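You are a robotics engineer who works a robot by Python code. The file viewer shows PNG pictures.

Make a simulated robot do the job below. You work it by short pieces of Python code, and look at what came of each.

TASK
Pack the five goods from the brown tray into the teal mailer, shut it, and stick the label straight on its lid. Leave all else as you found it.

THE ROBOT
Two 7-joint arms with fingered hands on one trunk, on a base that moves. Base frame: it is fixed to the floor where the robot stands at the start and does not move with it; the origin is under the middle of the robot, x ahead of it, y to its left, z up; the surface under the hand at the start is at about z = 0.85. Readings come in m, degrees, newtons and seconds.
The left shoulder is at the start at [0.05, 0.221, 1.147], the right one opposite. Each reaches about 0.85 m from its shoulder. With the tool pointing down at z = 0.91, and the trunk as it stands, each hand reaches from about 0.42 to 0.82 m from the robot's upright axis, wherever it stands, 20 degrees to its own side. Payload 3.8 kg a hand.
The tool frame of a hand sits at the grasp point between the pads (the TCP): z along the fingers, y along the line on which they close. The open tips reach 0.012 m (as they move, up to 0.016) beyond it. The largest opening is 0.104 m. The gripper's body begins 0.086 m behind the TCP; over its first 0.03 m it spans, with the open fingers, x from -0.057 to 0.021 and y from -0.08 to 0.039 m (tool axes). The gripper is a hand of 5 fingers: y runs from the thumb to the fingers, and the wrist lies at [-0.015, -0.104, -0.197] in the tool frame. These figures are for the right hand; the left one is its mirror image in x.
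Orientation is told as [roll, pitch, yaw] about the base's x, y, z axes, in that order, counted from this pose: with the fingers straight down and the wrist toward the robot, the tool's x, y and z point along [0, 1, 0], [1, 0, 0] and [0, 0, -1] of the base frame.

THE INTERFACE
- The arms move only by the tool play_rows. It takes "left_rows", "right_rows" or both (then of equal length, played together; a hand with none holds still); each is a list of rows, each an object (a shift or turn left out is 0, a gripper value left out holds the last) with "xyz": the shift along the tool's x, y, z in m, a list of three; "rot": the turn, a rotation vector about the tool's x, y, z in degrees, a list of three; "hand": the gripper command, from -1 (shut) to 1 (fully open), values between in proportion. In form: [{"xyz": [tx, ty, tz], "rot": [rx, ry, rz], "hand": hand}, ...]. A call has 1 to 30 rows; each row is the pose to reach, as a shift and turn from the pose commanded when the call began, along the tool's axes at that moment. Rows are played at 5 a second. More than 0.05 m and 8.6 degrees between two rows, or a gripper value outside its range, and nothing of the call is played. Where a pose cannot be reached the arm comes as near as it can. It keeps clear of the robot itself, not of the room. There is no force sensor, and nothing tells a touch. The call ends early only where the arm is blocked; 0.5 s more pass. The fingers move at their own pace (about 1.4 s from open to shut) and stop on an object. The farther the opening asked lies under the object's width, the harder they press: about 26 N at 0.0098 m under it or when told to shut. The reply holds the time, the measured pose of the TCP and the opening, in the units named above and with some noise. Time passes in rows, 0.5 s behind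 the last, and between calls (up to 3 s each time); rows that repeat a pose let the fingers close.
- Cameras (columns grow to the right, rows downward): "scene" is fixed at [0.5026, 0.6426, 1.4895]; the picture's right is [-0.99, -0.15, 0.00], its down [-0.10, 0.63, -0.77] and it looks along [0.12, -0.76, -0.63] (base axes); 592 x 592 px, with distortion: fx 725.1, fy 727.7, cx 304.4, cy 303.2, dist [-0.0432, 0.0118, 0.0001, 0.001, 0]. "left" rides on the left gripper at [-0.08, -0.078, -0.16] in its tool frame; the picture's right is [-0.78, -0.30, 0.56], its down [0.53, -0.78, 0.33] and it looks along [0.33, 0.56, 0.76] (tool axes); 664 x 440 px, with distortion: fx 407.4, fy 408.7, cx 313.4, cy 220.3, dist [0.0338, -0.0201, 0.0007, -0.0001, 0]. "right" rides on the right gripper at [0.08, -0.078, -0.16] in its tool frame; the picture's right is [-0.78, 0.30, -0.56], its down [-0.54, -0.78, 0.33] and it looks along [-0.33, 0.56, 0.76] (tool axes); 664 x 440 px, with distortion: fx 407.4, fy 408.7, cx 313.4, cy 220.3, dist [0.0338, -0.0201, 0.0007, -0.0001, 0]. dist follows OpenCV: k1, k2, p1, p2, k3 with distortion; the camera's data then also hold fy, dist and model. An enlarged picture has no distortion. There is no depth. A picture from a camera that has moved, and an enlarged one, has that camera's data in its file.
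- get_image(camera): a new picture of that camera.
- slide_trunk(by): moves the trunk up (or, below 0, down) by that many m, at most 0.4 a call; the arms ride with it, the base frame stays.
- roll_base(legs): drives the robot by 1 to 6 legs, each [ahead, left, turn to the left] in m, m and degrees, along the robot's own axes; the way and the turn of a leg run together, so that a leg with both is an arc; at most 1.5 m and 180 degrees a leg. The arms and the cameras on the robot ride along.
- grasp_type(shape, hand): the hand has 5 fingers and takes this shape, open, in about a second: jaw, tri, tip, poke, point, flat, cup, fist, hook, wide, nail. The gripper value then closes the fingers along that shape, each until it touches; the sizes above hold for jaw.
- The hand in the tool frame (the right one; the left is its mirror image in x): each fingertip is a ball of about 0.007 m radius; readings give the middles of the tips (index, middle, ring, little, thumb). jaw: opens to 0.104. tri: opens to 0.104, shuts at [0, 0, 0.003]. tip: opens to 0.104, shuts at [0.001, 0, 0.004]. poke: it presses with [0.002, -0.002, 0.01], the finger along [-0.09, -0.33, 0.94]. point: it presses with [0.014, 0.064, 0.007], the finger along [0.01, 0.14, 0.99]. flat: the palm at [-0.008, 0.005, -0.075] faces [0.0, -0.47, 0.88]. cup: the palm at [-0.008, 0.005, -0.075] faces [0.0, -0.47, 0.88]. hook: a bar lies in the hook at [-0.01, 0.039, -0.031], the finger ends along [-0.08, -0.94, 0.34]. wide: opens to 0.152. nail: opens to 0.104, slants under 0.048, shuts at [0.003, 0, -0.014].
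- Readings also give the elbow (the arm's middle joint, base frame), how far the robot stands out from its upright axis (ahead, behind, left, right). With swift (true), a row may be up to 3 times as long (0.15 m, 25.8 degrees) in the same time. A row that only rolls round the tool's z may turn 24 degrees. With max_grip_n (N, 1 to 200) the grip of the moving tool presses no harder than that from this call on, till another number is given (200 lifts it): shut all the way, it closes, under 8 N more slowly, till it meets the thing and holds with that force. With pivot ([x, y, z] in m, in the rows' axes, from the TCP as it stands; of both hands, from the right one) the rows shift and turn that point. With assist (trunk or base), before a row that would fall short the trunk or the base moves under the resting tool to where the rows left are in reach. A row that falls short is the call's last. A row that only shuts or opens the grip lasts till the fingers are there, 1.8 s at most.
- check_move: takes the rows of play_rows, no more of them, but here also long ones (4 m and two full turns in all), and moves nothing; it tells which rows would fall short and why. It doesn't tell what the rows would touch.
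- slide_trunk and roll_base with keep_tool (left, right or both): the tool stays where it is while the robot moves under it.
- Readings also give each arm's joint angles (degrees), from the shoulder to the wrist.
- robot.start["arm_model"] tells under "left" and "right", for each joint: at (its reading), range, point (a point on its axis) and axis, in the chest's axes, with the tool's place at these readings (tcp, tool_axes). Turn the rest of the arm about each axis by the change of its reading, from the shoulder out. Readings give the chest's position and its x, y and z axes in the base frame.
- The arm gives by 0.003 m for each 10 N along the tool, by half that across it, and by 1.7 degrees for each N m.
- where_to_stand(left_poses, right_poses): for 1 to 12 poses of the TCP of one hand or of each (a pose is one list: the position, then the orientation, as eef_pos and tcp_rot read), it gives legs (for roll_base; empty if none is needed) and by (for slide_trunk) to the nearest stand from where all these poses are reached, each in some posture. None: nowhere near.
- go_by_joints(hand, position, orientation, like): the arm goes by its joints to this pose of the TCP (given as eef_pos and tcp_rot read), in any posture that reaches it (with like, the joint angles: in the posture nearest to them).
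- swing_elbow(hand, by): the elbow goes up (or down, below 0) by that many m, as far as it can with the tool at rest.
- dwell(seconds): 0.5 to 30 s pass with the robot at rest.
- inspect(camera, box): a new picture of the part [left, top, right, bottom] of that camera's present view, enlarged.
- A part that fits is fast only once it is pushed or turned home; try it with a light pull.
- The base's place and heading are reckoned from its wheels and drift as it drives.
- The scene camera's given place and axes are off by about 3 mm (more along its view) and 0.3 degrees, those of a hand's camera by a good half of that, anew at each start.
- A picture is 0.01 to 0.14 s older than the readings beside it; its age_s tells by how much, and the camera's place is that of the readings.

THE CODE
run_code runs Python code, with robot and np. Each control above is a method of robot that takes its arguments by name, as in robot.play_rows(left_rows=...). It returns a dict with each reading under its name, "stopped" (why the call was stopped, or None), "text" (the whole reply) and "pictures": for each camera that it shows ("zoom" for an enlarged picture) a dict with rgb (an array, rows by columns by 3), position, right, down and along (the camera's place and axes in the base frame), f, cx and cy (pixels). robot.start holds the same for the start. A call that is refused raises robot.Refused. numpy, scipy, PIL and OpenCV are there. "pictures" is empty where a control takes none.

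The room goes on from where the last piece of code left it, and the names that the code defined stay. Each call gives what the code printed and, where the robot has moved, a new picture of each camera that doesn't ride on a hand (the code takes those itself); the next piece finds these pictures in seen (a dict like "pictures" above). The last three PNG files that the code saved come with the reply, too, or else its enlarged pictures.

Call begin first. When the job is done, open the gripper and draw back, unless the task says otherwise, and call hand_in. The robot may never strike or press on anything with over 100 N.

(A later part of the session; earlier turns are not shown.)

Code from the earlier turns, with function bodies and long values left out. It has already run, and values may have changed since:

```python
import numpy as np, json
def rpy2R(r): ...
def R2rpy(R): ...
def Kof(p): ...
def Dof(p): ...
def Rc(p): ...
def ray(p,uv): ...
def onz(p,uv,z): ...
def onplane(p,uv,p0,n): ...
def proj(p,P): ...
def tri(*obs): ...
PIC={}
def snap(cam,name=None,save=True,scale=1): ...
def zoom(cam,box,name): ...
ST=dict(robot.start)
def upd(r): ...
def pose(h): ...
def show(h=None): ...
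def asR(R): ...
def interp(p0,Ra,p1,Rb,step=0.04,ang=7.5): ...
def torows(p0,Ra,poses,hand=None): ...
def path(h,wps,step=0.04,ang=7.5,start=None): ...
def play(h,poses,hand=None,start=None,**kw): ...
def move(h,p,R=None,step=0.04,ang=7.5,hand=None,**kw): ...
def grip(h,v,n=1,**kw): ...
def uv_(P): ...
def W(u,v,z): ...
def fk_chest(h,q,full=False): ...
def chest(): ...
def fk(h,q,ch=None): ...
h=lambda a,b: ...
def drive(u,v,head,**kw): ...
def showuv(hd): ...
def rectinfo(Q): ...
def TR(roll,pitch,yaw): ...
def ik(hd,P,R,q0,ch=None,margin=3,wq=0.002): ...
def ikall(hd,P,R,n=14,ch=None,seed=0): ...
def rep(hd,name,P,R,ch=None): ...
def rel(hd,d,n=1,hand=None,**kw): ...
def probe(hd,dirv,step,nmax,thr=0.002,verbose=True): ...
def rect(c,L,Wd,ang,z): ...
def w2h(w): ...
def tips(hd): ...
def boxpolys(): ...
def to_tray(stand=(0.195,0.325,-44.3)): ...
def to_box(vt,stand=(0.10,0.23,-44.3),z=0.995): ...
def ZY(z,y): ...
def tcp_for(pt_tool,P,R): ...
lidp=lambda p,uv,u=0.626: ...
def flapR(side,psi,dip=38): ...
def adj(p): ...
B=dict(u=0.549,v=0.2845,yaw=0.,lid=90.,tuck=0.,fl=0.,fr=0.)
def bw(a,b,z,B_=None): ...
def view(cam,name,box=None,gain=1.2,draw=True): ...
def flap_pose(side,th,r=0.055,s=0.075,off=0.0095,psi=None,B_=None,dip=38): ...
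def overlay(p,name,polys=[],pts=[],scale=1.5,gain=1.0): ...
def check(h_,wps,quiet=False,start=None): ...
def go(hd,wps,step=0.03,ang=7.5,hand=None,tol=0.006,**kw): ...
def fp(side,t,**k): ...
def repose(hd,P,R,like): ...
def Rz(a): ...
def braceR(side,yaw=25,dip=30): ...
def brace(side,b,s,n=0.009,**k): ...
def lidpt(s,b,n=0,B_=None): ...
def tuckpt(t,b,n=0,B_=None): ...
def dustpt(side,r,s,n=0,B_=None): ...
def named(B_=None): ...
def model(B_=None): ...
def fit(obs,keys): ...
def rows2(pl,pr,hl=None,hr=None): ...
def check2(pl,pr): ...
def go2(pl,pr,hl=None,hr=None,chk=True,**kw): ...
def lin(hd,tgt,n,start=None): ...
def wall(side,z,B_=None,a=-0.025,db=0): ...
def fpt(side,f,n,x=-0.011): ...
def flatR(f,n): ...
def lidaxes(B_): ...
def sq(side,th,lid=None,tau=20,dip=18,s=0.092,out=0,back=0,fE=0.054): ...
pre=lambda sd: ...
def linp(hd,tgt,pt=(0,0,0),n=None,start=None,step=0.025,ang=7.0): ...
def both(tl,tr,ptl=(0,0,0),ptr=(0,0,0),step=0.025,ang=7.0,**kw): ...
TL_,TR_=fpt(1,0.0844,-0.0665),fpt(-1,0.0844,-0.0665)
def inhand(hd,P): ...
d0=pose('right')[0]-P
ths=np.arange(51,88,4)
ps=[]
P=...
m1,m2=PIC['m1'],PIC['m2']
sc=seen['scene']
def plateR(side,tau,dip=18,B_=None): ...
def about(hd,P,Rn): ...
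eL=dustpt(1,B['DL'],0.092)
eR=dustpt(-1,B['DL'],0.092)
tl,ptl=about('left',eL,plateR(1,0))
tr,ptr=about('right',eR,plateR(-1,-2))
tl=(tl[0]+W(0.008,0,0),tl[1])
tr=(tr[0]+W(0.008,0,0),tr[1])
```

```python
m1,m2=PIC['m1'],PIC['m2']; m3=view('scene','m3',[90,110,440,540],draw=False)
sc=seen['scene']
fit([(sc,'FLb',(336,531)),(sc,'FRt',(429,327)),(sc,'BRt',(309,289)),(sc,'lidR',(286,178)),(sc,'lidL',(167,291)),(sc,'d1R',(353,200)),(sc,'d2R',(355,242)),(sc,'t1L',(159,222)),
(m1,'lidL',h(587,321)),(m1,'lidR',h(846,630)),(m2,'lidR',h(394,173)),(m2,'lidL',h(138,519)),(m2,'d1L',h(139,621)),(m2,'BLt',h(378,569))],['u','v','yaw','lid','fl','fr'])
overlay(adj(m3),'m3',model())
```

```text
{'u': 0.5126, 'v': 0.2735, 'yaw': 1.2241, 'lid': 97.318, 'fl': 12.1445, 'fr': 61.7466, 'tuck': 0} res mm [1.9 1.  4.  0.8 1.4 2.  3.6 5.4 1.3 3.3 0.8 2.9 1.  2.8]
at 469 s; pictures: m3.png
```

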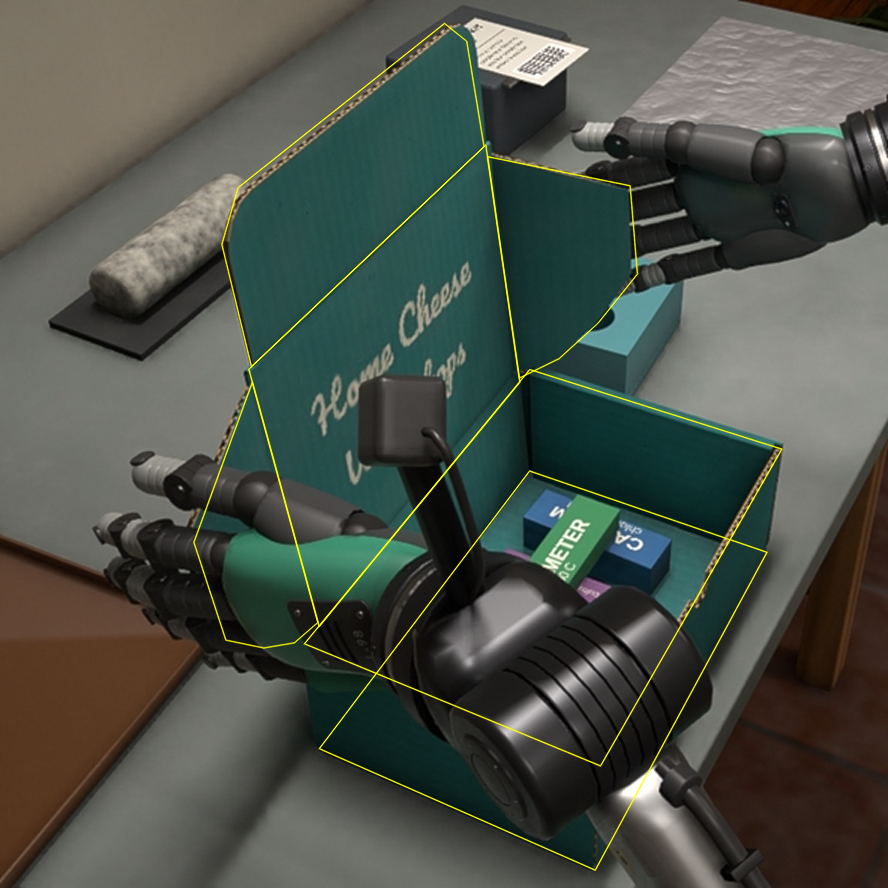

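```python
p,R=pose('right'); tipR=tips('right')[1]; tgt=dustpt(-1,0,0.085)+W(-0.011,-0.008,0); d=tgt-tipR; d[2]=0; print(uv_(d))
go('right',[(p+d,R)],step=0.004,tol=0.008); print(uv_(tips('right')[1]))
B.update(fr=84,fl=11)
eL=dustpt(1,B['DL'],0.092); print(inhand('left',eL))
p,R=pose('left'); ptl=R.T@(eL-p); ps=[]
for t in range(14,46,3):
    B_=dict(B); B_['fl']=t; Rn=plateR(1,float(np.interp(t,[11,25,45],[0,8,5]))); ps.append((dustpt(1,B['DL'],0.092,0,B_)-Rn@ptl+W(0,-0.002,0),Rn))
go('left',ps,step=0.01,tol=0.01); showuv('left')
B.update(fl=44)
print(np.round(np.array(ST['left_fingertips'])*1000).astype(int).tolist(),np.round(np.array(ST['right_fingertips'])*1000).astype(int).tolist())
view('left','m1'); view('right','m2'); view('scene','m3',[90,110,440,540])
```

```text
[-0.0063  0.0234  0.    ]
[0.5944 0.1576 1.0179]
[ 0.0413 -0.0648 -0.0234]
left tcp [0.5166 0.3749 1.0684] [-78.2, 22.6, 7.1] w 0.0 el [0.0949 0.5825 0.9426] wr [0.3522 0.5104 1.1328] j [15.6, 24.7, -0.7, 123.9, 45.5, -63.7, 91.4]
[[-12, 97, -24], [10, 106, -20], [33, 98, -24], [56, 77, -39], [-40, 57, -47]] [[11, 96, -25], [-10, 106, -19], [-33, 97, -24], [-56, 74, -36], [40, 56, -46]]
at 474 s; pictures: scene, m1.png, m2.png, m3.png
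```

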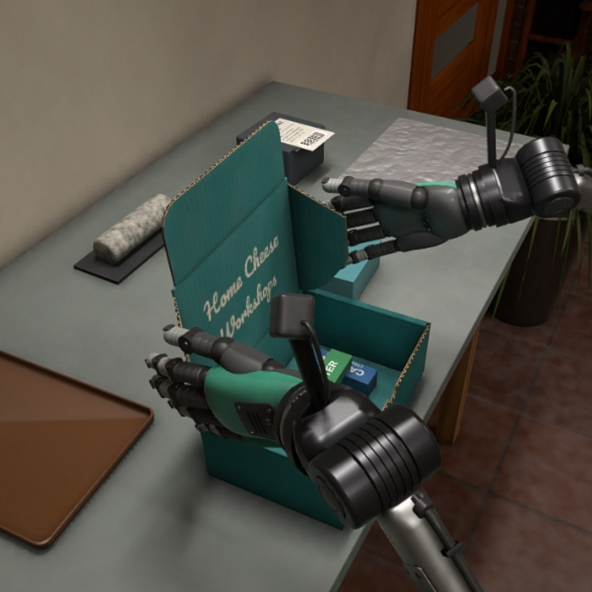

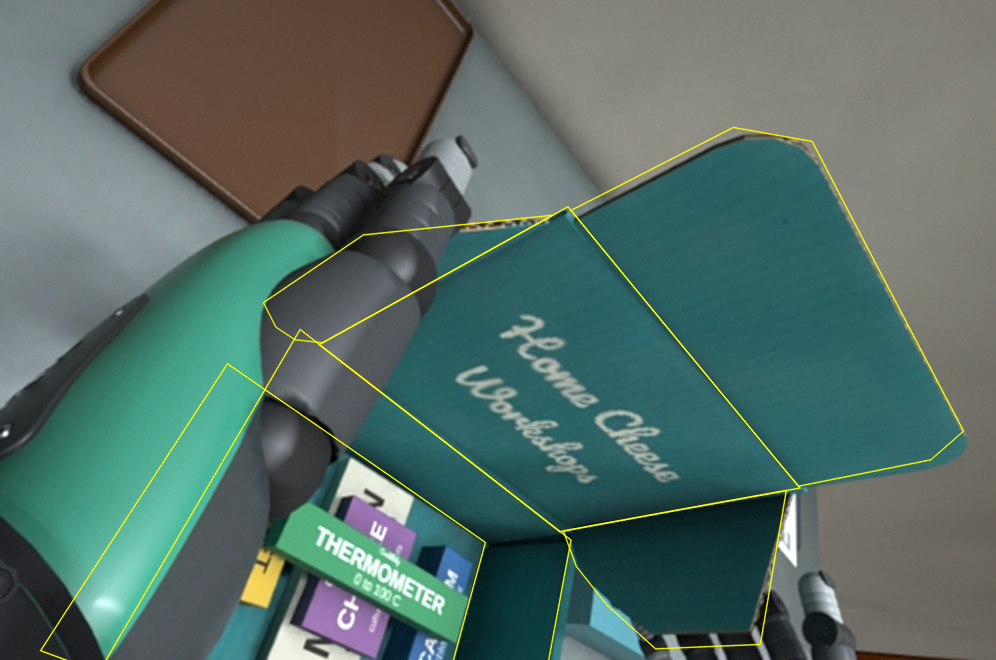

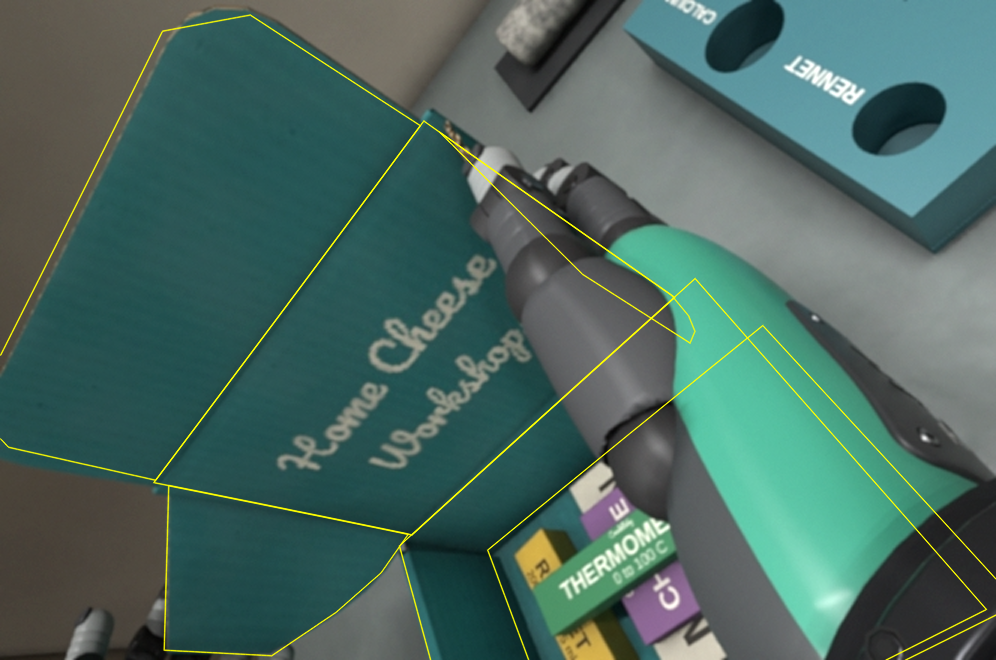

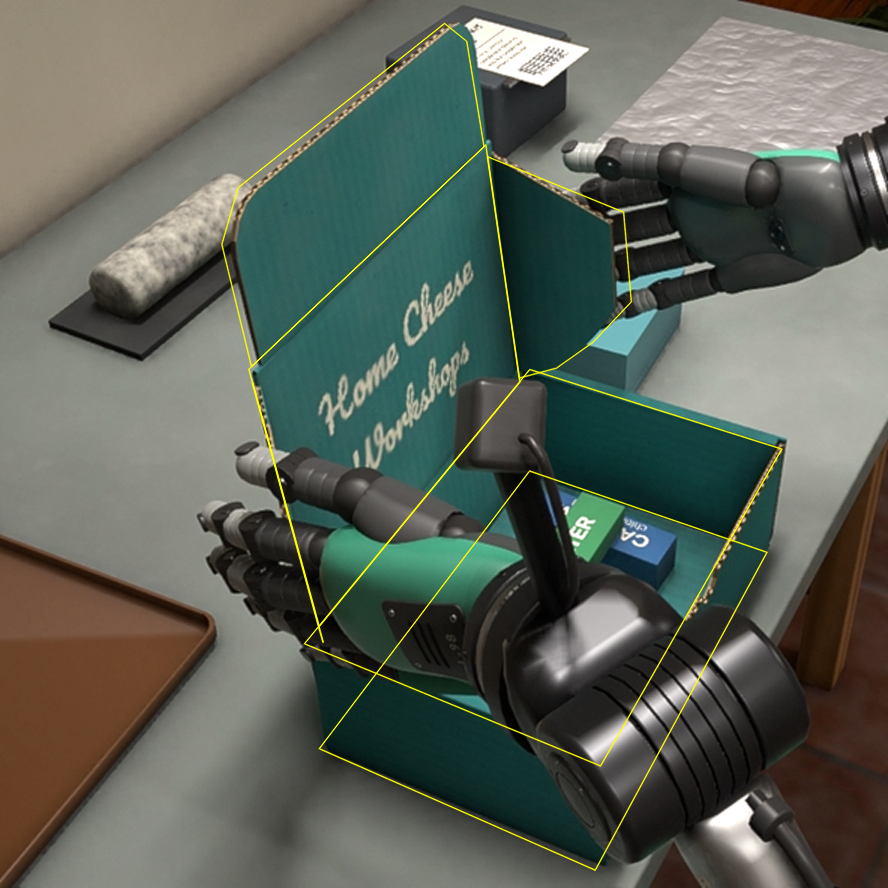

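```python
B.update(u=0.511,v=0.271,yaw=2.0,fr=96)
def tipon(side,th,r,s=0.086,tau=0,dip=18,off=0.0085,B_=None):
    B_=dict(B_ or B); B_['fl']=B_['fr']=th; R=plateR(side,tau,dip,B_)
    return dustpt(side,r,s,-off,B_)-R@fpt(side,0.0844,-0.0665),R
ps=[]
for t in range(48,77,4):
    B_=dict(B); B_['fl']=t; Rn=plateR(1,float(np.interp(t,[45,76],[5,0]))); ps.append((dustpt(1,B['DL'],0.092,0,B_)-Rn@ptl,Rn))
print(uv_(ps[-1][0]),uv_(tipon(1,82,0.036)[0]))
ps+=[tipon(1,t,0.036) for t in (84,90,96)]
go('left',ps,step=0.006,tol=0.01); showuv('left')
go('right',[tipon(-1,92,0.02),tipon(-1,96,0.036)],step=0.005,tol=0.01)
B.update(fl=96)
view('left','m1'); view('right','m2'); view('scene','m3',[90,110,440,540])
```

```text
[0.5009 0.3331 1.0714] [0.4943 0.3264 1.0677]
left tcp [0.493  0.3166 1.0706] [-77.2, 22.1, 13.4] w 0.0 el [0.0895 0.5418 0.9245] wr [0.3146 0.4328 1.1358] j [13.7, 17.3, -10.9, 132.6, 23.0, -67.8, 103.8]
at 479 s; pictures: scene, m1.png, m2.png, m3.png
```

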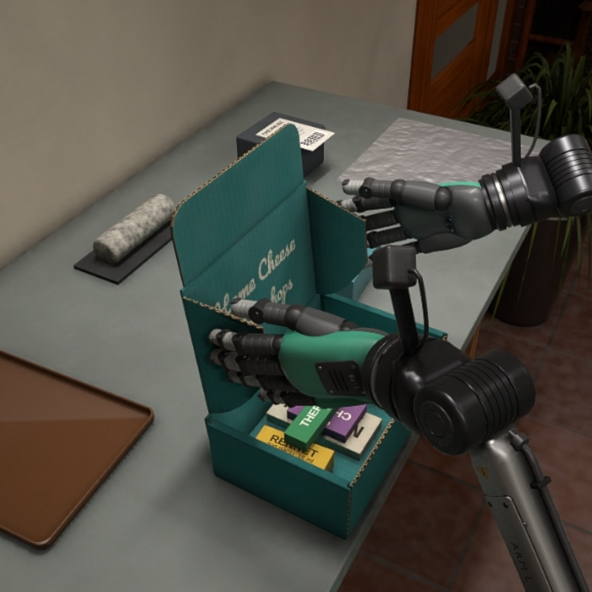

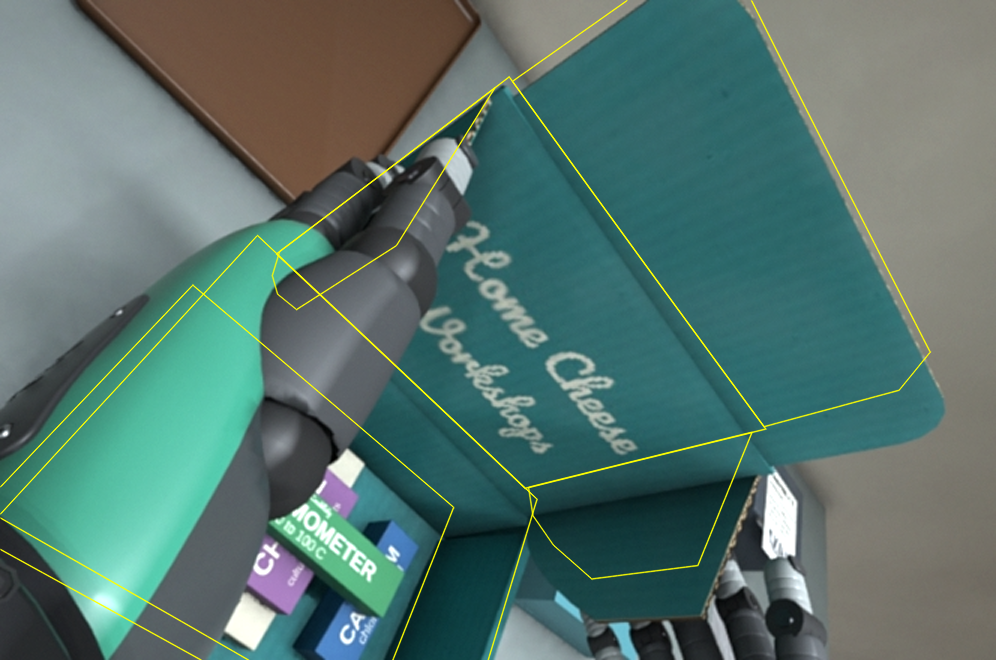

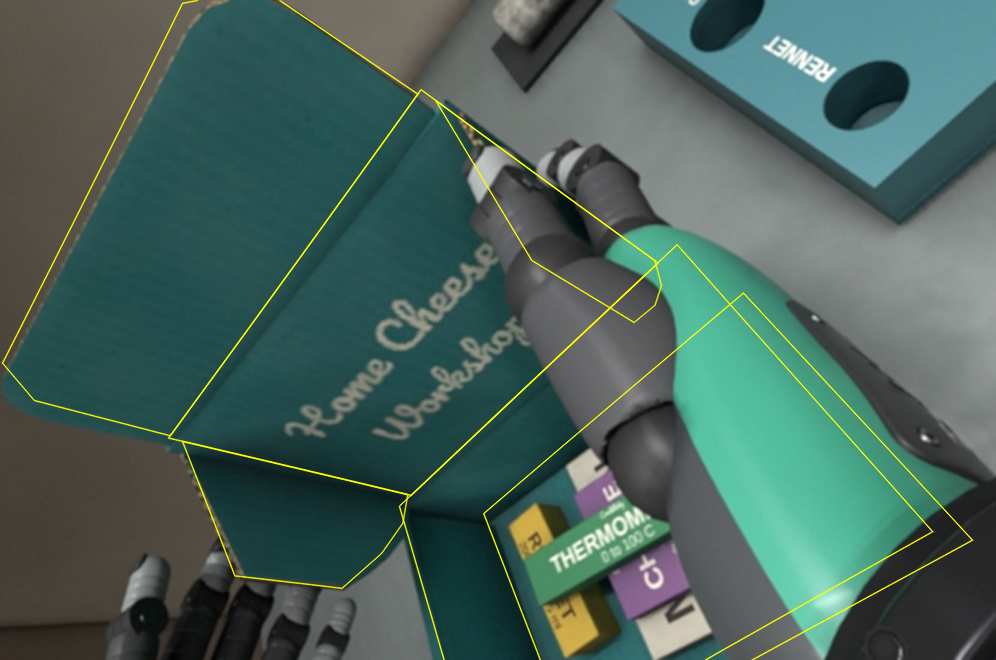

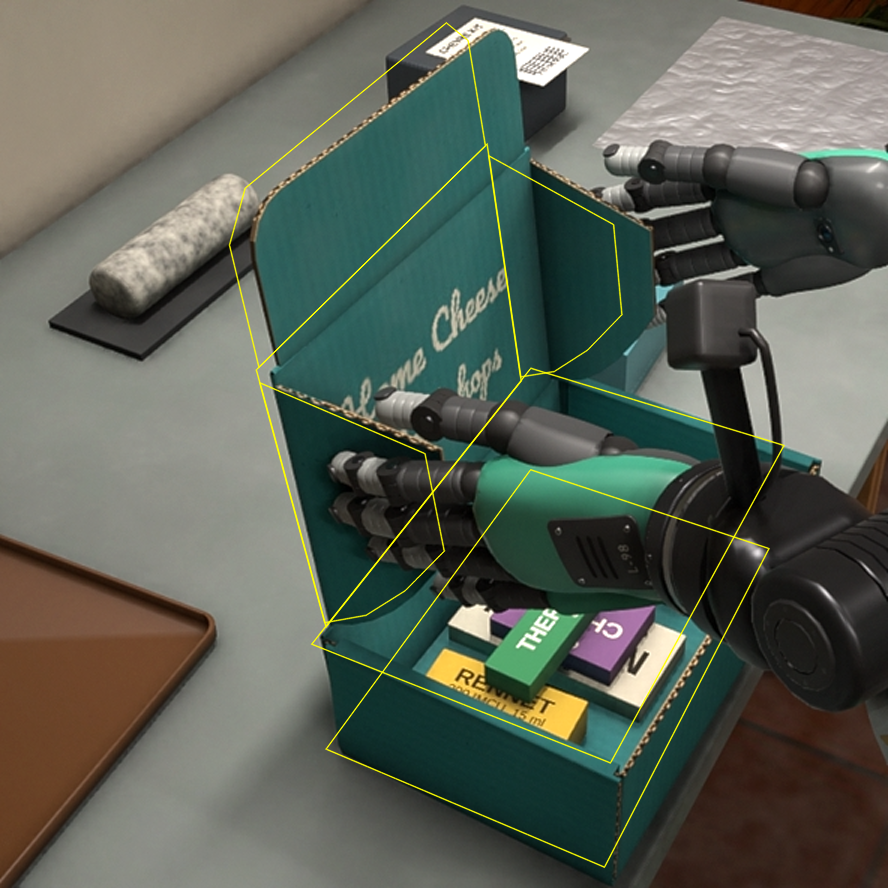

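```python
m1,m2,m3=PIC['m1'],PIC['m2'],PIC['m3']
fit([(m3,'FLb',h(614,883)),(m3,'FLt',h(616,778)),(m3,'FRt',h(823,461)),(m3,'BRt',h(571,376)),(m3,'BLt',h(321,646)),(m3,'lidR',h(529,148)),(m3,'lidL',h(272,372)),(m3,'d1R',h(651,226)),(m3,'d1L',h(440,450)),(m3,'t1L',h(251,243)),
(m1,'lidL',h(503,87)),(m1,'lidR',h(773,470)),(m1,'d1R',h(703,617)),(m2,'lidR',h(446,100)),(m2,'lidL',h(167,447)),(m2,'d1L',h(232,575))],['u','v','yaw','lid','fl','fr'])
def inlid(P):
    es,eb,en=lidaxes(B); d=P-lidpt(0,0); return np.round([d@es,d@eb,d@en],4)
print(inlid(tips('left')[1]),inlid(tips('right')[1]),inlid(tips('left')[0]),inlid(tips('right')[0]))
```

```text
{'u': 0.4953, 'v': 0.2728, 'yaw': -1.837, 'lid': 98.3409, 'fl': 100.0135, 'fr': 91.2142, 'tuck': 0} res mm [1.5 1.3 3.3 1.8 3.4 1.7 1.3 1.4 1.  1.9 2.  2.  1.  1.1 2.6 4.6]
[0.0886 0.116  0.0303] [ 0.0874 -0.1154  0.0141] [0.1143 0.1147 0.035 ] [ 0.1144 -0.1173  0.0182]
at 479 s; pictures: none, as the robot has not moved
```

```python
pL,RL=pose('left'); pR,RR=pose('right')
both((pL+W(0.05,0.009,0.0),RL),(pR+W(0.056,0.011,0.0),RR),step=0.004)
B.update(u=B['u']+0.053,v=B['v']+0.01,yaw=-0.3)
view('left','m1'); view('right','m2'); view('scene','m3',[90,110,440,540])
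```

```text
err L [-0.0009 -0.0015 -0.0003] R [ 0.0002 -0.0016  0.0004]
at 483 s; pictures: scene, m1.png, m2.png, m3.png
```

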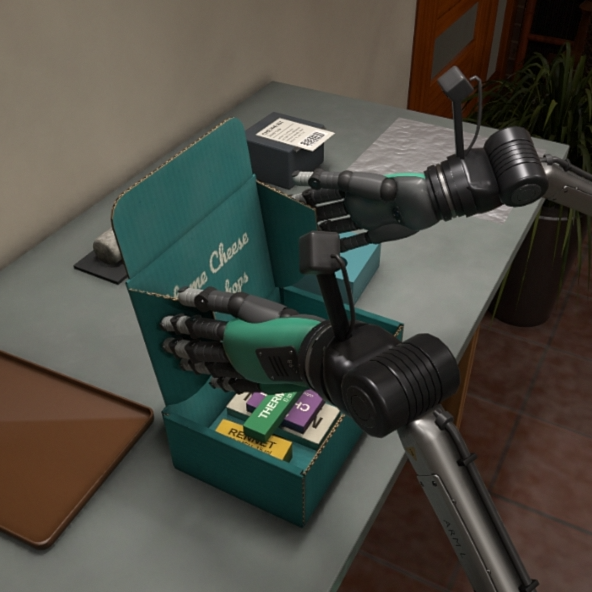

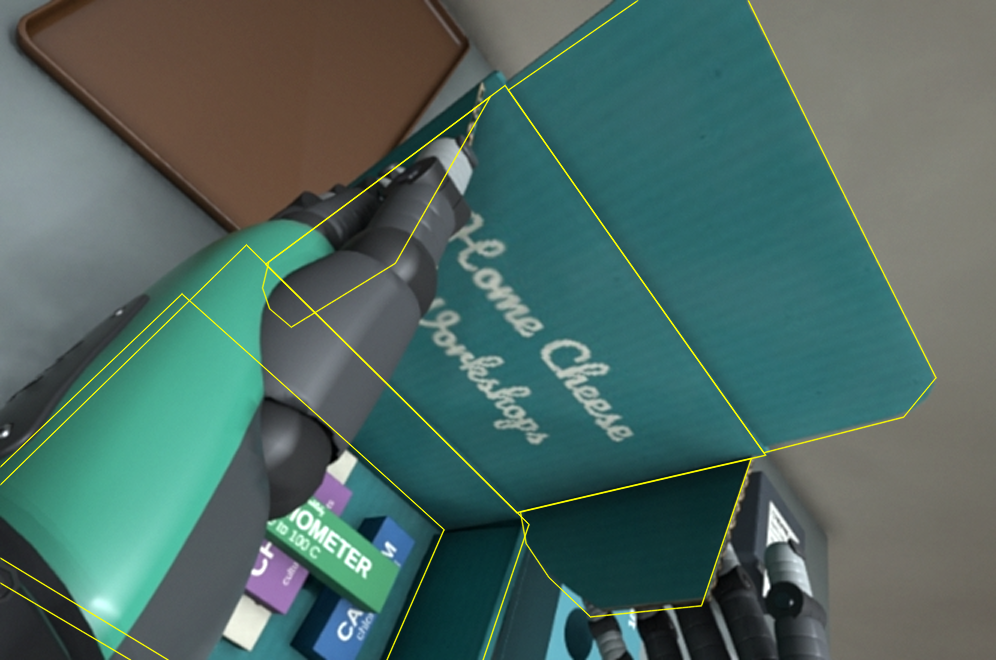

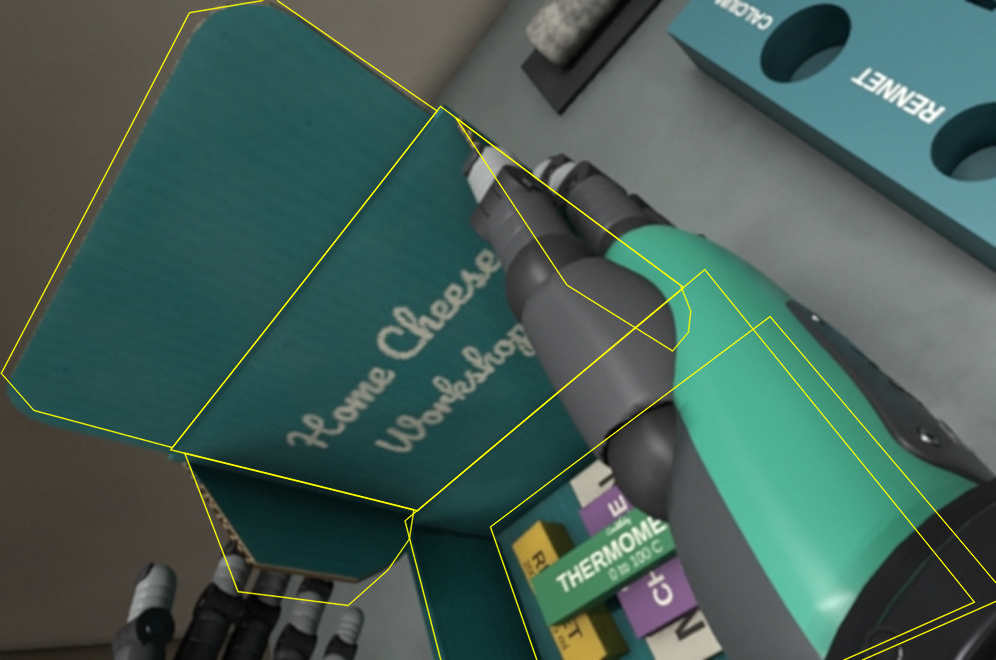

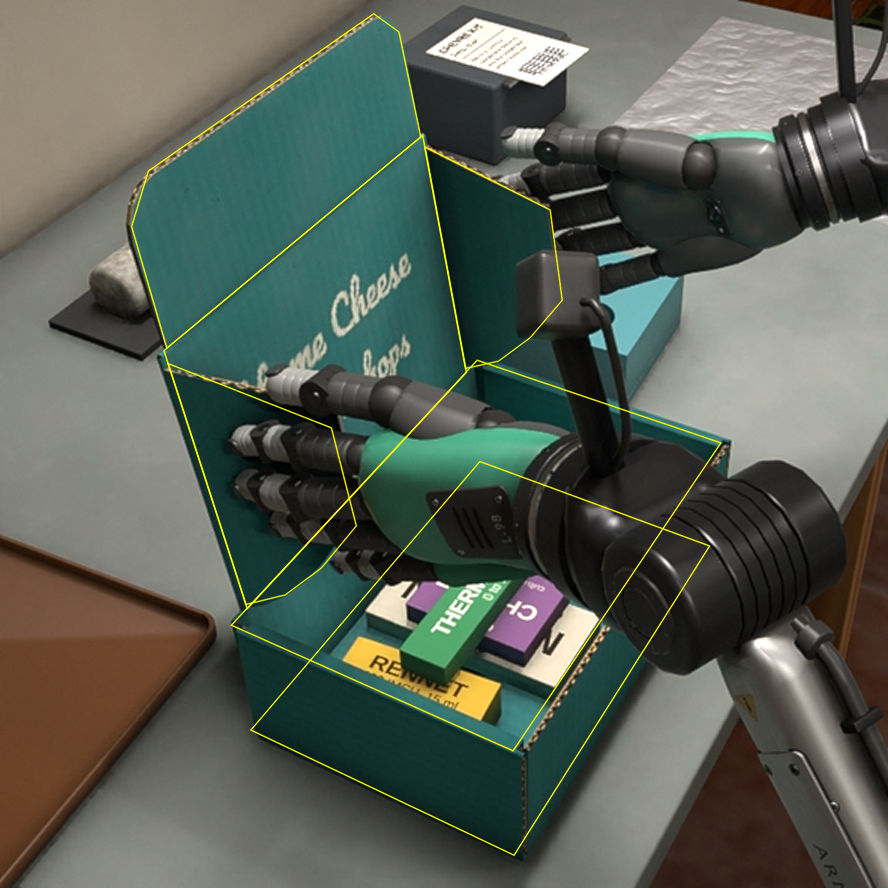

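```python
pL,RL=pose('left'); pR,RR=pose('right')
both((pL+W(0.0,0.05,0.0),RL),(pR+W(0.0,-0.05,0.0),RR),step=0.005)
upd(robot.dwell(seconds=3))
view('left','m1',draw=False); view('right','m2',draw=False); view('scene','m3',[90,110,440,540],draw=False)
```

```text
err L [ 0.0018 -0.0013 -0.0008] R [0.0012 0.0016 0.0012]
at 488 s; pictures: scene, m1.png, m2.png, m3.png
```

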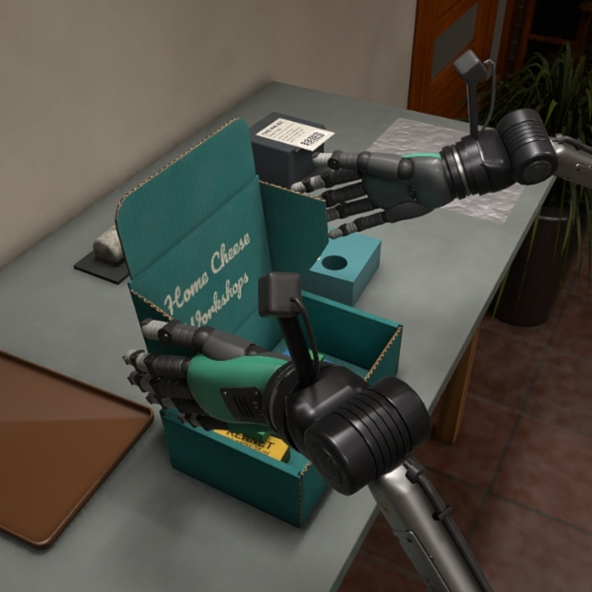

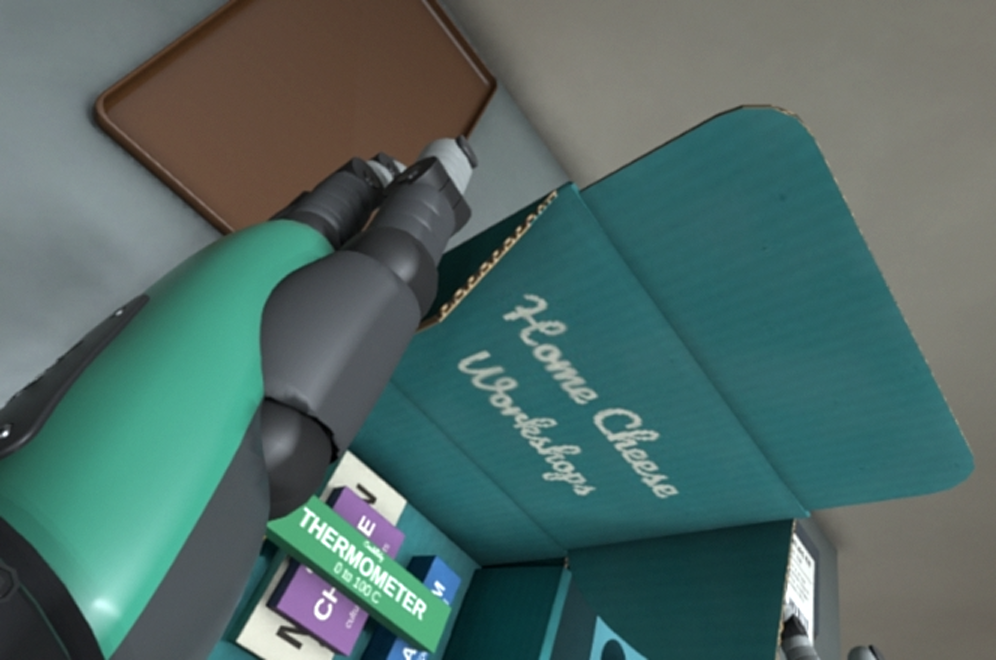

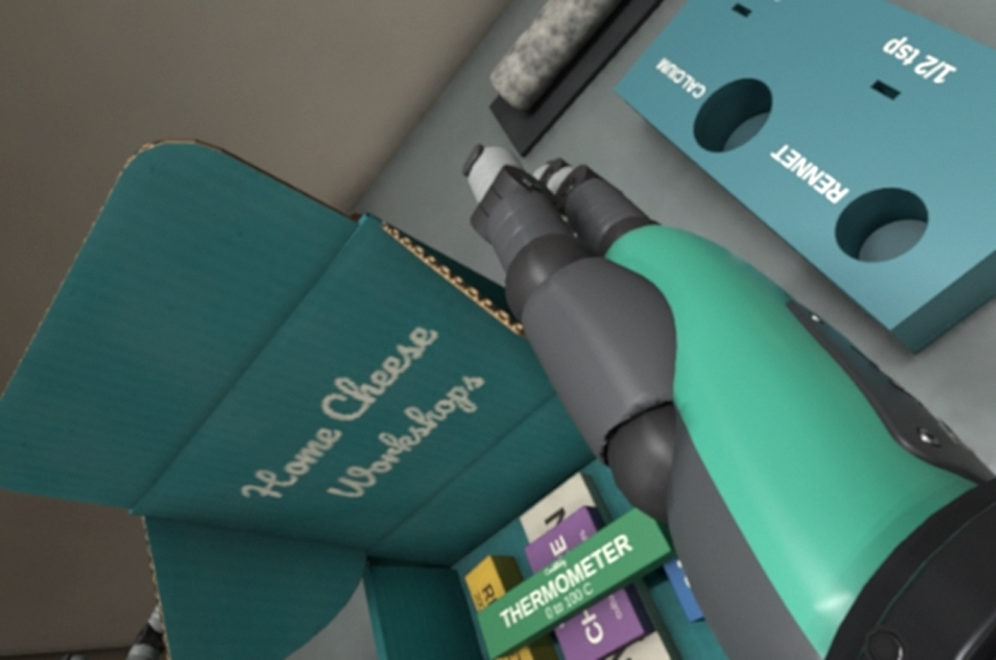

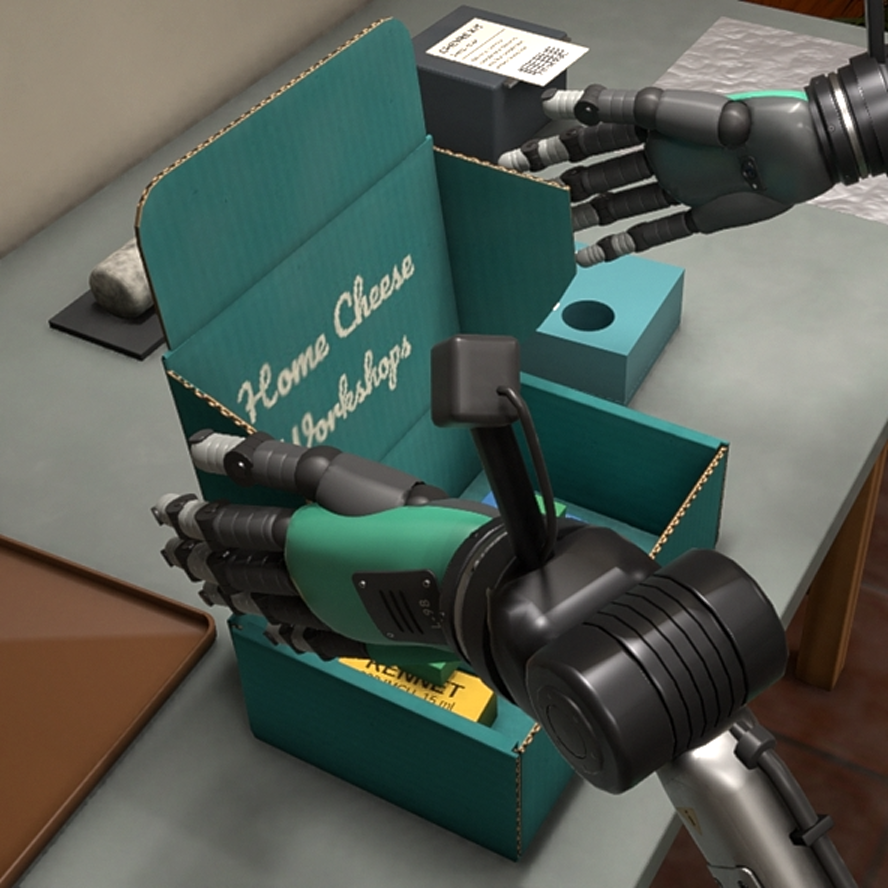

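```python
m1,m2,m3=PIC['m1'],PIC['m2'],PIC['m3']
fit([(m3,'FLb',h(517,861)),(m3,'FLt',h(516,756)),(m3,'FRt',h(729,444)),(m3,'BLt',h(229,625)),(m3,'lidR',h(431,137)),(m3,'lidL',h(162,357)),(m3,'d1R',h(568,187)),(m3,'d2R',h(575,279)),(m3,'t1L',h(136,225)),
(m1,'lidL',h(569,183)),(m1,'lidR',h(811,514)),(m1,'d1L',h(438,320)),(m1,'BRt',h(571,568)),(m2,'lidR',h(367,213)),(m2,'lidL',h(130,512)),(m2,'d1R',h(524,335)),(m2,'BLt',h(364,563))],['u','v','yaw','lid','fl','fr'])
```

```text
{'u': 0.5456, 'v': 0.2846, 'yaw': -0.2621, 'lid': 98.2022, 'fl': 81.0352, 'fr': 70.0275, 'tuck': 0} res mm [0.7 0.3 3.3 2.7 2.4 0.5 0.5 2.9 2.2 1.9 3.5 0.9 3.1 1.6 2.4 0.9 2.2]
at 488 s; pictures: none, as the robot has not moved
```

```python
def tp(side,th,r=0.052,out=0,**k):
    P,R=tipon(side,th,r,s=0.088,**k); return P+side*out*lidaxes(B)[1],R
both(tp(1,80,out=0.012,tau=4),tp(-1,70,out=0.012,tau=4),step=0.01)
both(tp(1,85,tau=4),tp(-1,85,tau=4),step=0.005)
ths=list(range(90,121,5))
go2([tp(1,t,tau=4) for t in ths],[tp(-1,t,tau=4) for t in ths])
B.update(fl=120,fr=120)
view('left','m1'); view('right','m2'); view('scene','m3',[90,110,440,540])
```

```text
err L [ 0.0013 -0.0005  0.0007] R [-0.0009 -0.0018  0.0004]
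err L [-0.0017  0.0004 -0.0008] R [ 0.      0.0026 -0.0002]
err L [ 0.0014  0.0018 -0.0012] R [ 0.0016 -0.0009 -0.0017]
at 494 s; pictures: scene, m1.png, m2.png, m3.png
```

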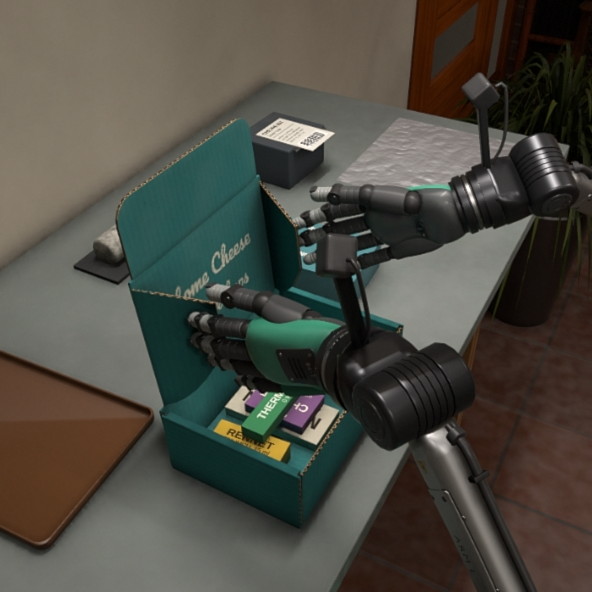

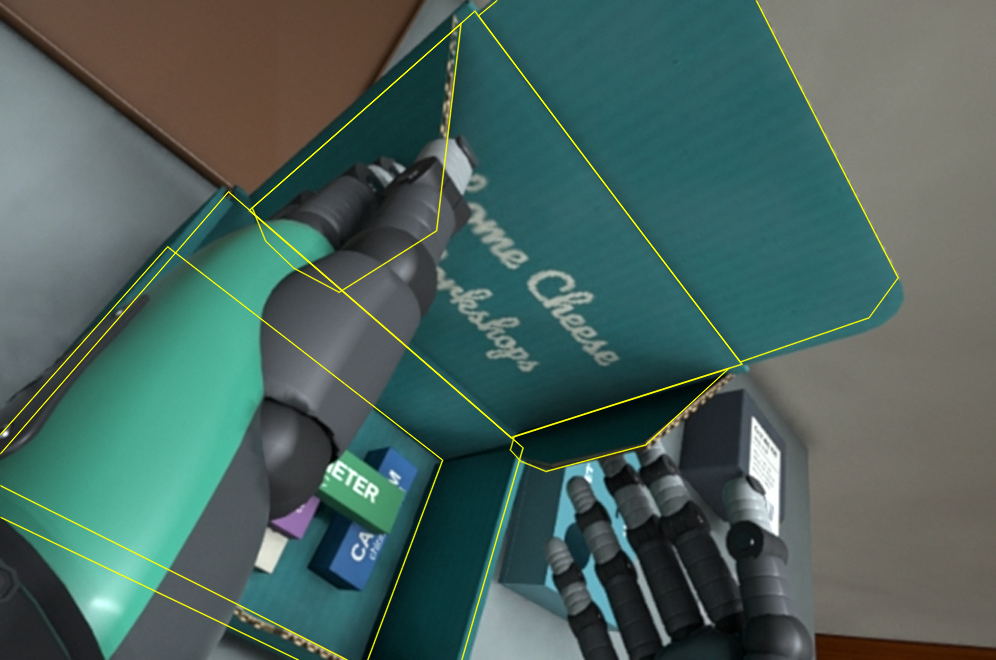

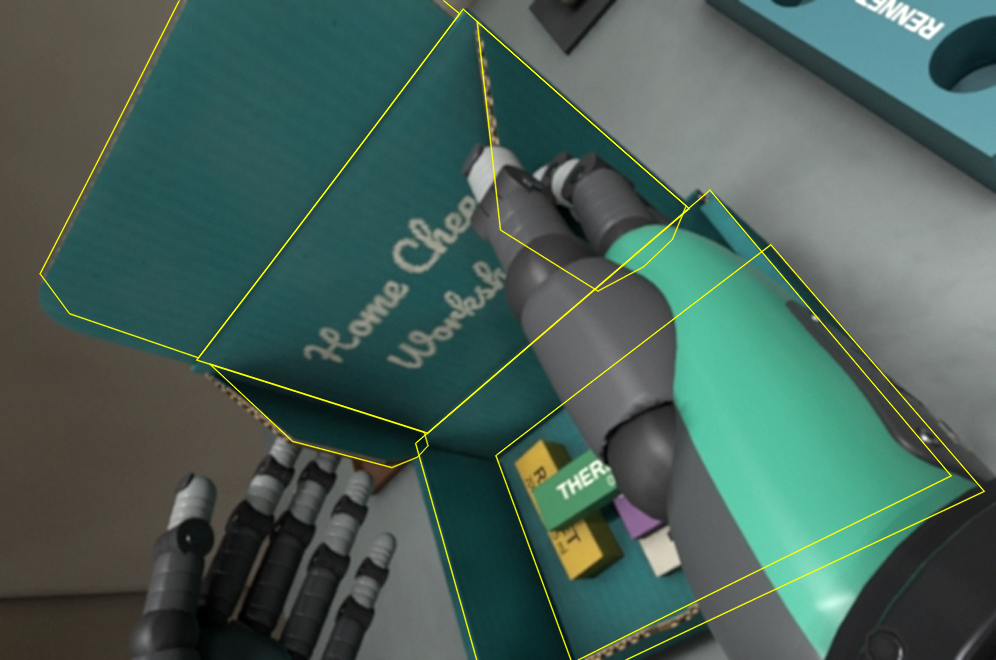

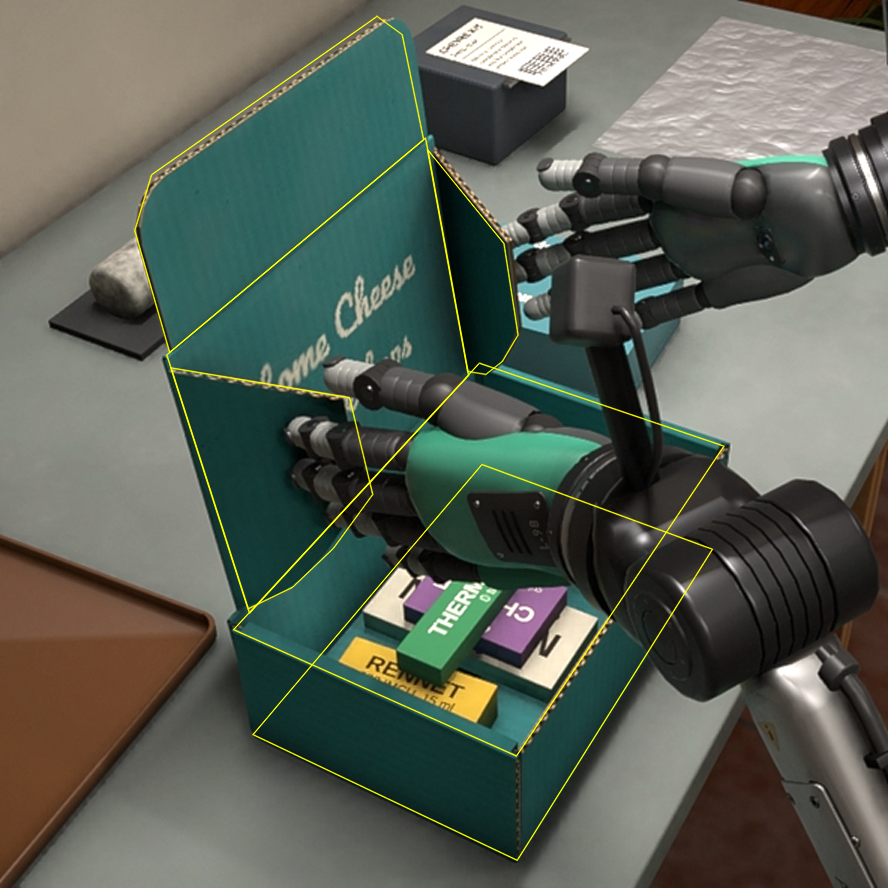

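```python
ths=[124,128,131,133,133,133,133]
go2([tp(1,t,tau=4) for t in ths],[tp(-1,t,tau=4) for t in ths])
B.update(fl=133,fr=133); view('scene','m4',[90,110,440,540])
ths=[125,115,105,95,85]
go2([tp(1,t,tau=4) for t in ths],[tp(-1,t,tau=4) for t in ths])
both(tp(1,85,r=0.09,out=0.02,tau=4),tp(-1,85,r=0.09,out=0.02,tau=4),step=0.012)
upd(robot.dwell(seconds=3))
B.update(fl=100,fr=100)
view('left','m1'); view('right','m2')
```

```text
err L [-0.0008 -0.0005  0.0003] R [-0.0017 -0.0011  0.0005]
err L [ 0.0013 -0.0013  0.0007] R [0.0002 0.0016 0.0006]
err L [-0.0004 -0.0001 -0.0005] R [0.0001 0.0002 0.0001]
at 502 s; pictures: scene, m4.png, m1.png, m2.png
```

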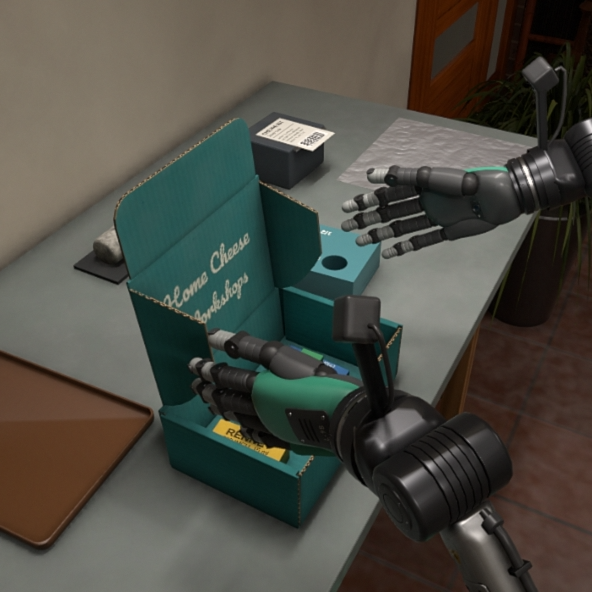

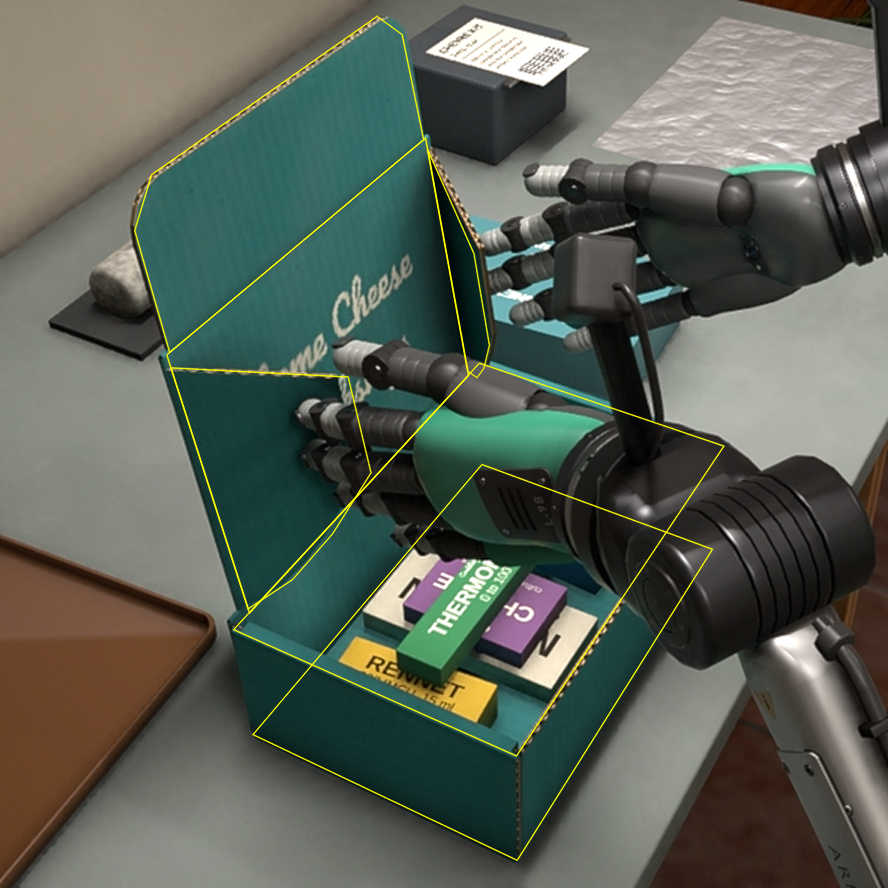

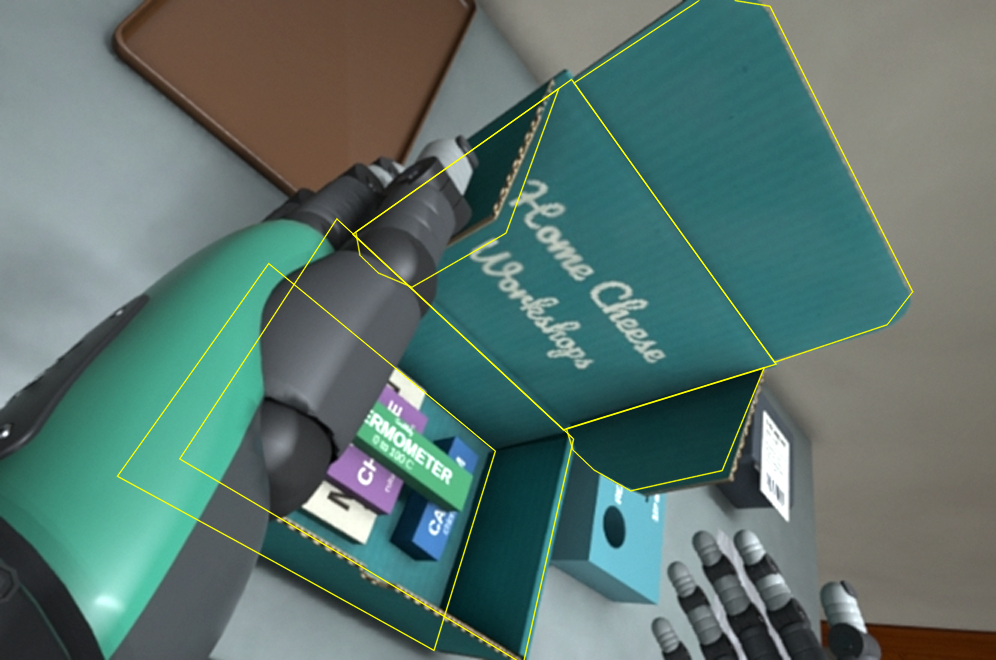

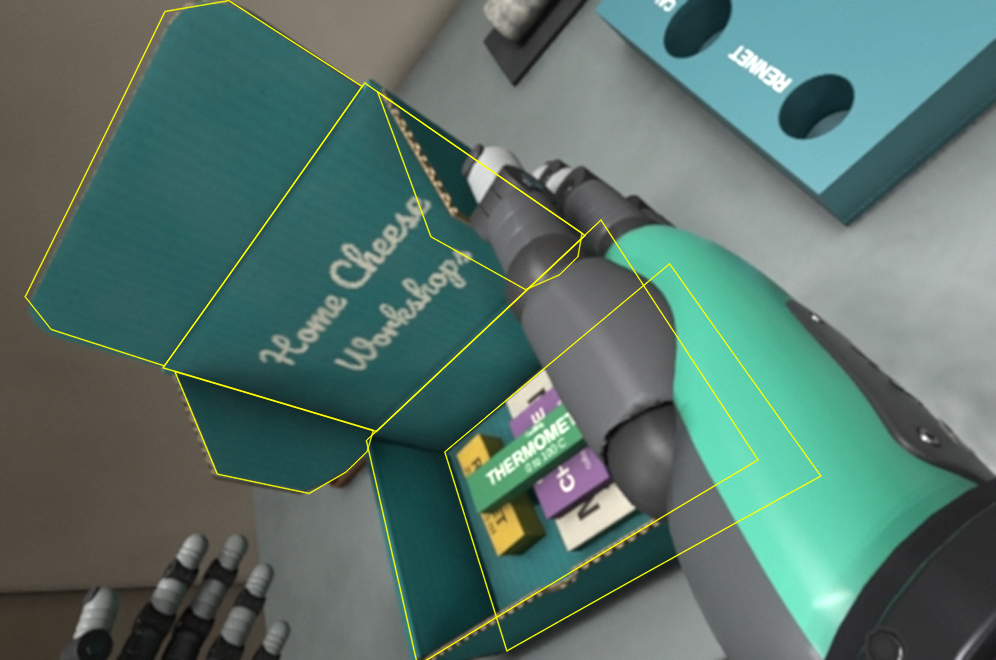

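```python
m1,m2=PIC['m1'],PIC['m2']; sc=seen['scene']
fit([(sc,'FLb',(298,527)),(sc,'FLt',(298,477)),(sc,'FRt',(403,325)),(sc,'BLt',(160,411)),(sc,'lidR',(258,176)),(sc,'lidL',(126,282)),(sc,'d1R',(317,211)),(sc,'t1L',(113,216)),
(m1,'lidL',h(567,70)),(m1,'lidR',h(778,364)),(m1,'d1L',h(496,216)),(m1,'d1R',h(730,478)),(m2,'lidR',h(369,79)),(m2,'lidL',h(163,367)),(m2,'d1R',h(453,215)),(m2,'d1L',h(214,474))],['u','v','yaw','lid','fl','fr'])
def tk(T,lid=None,b=-0.0,tau=3,fE=0.052,up=0,side=-1,yaw=0):
    B_=dict(B); B_['tuck']=T
    if lid is not None: B_['lid']=lid
    es,eb,en=lidaxes(B_); t=np.radians(tau)
    f=-np.cos(t)*en-np.sin(t)*es; n=np.sin(t)*en-np.cos(t)*es
    R=flatR(f,n); E=fpt(side,fE,-0.0635); Tp=fpt(side,0.0844,-0.0665)
    if T<=76: P=tuckpt(B['TL'],b,0,B_)-R@E
    else: P=tuckpt(B['TL']-(0.0844-fE),b,-0.0085,B_)-R@Tp
    return P+up*es,R
for T in (70,76,77,80,90,105): print(T,uv_(tk(T)[0]))
go('left',[(pose('left')[0]+W(0,0.10,0.02),None)])
go('left',linp('left',(W(0.58,0.62,1.07),TR(0,-5,-85)),TL_)); showuv('left')
go('right',[(pose('right')[0]+W(-0.02,-0.03,0.10),None)])
tgt=tk(0,up=0.05); tgt=(tgt[0]+W(-0.06,-0.03,0),tgt[1])
go('right',linp('right',tgt,TR_)); showuv('right')
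print(check('right',[tk(0,up=0.02)]+[tk(T) for T in range(0,111,10)]))
go('right',[tk(0,up=0.04),tk(0,up=0.012)],step=0.015); showuv('right')
view('left','m1'); view('right','m2')
```

```text
{'u': 0.5464, 'v': 0.2844, 'yaw': -0.8764, 'lid': 98.5544, 'fl': 94.9368, 'fr': 90.9181, 'tuck': 0} res mm [0.3 0.9 3.5 3.2 2.4 1.  0.8 3.1 2.5 1.3 1.4 2.5 1.4 1.9 1.8 2. ]
70 [0.5181 0.2958 1.0725]
76 [0.5146 0.2959 1.0652]
77 [0.5151 0.2959 1.0635]
80 [0.5138 0.2959 1.0614]
90 [0.5105 0.2959 1.0541]
105 [0.5081 0.296  1.0424]
left tcp [0.5807 0.6195 1.0685] [5.0, -0.5, -104.4] w 0.0 el [0.2679 0.6075 1.1944] wr [0.5676 0.7262 1.2656] j [88.1, 33.0, -26.8, 26.7, 71.9, -107.8, -93.2]
right tcp [0.5468 0.2661 1.1612] [-0.1, -16.3, -20.4] w 0.0 el [ 0.3035 -0.0388  1.2005] wr [0.3907 0.253  1.3212] j [93.8, 16.7, -67.9, 95.9, 38.5, -95.2, 66.6]
every row is in reach
True
right tcp [0.6002 0.2921 1.1232] [-0.1, -16.8, -20.3] w 0.0 el [ 0.3063 -0.0011  1.1849] wr [0.4427 0.28   1.2824] j [91.4, 9.5, -70.7, 81.4, 33.3, -86.0, 64.3]
at 514 s; pictures: scene, m1.png, m2.png
```

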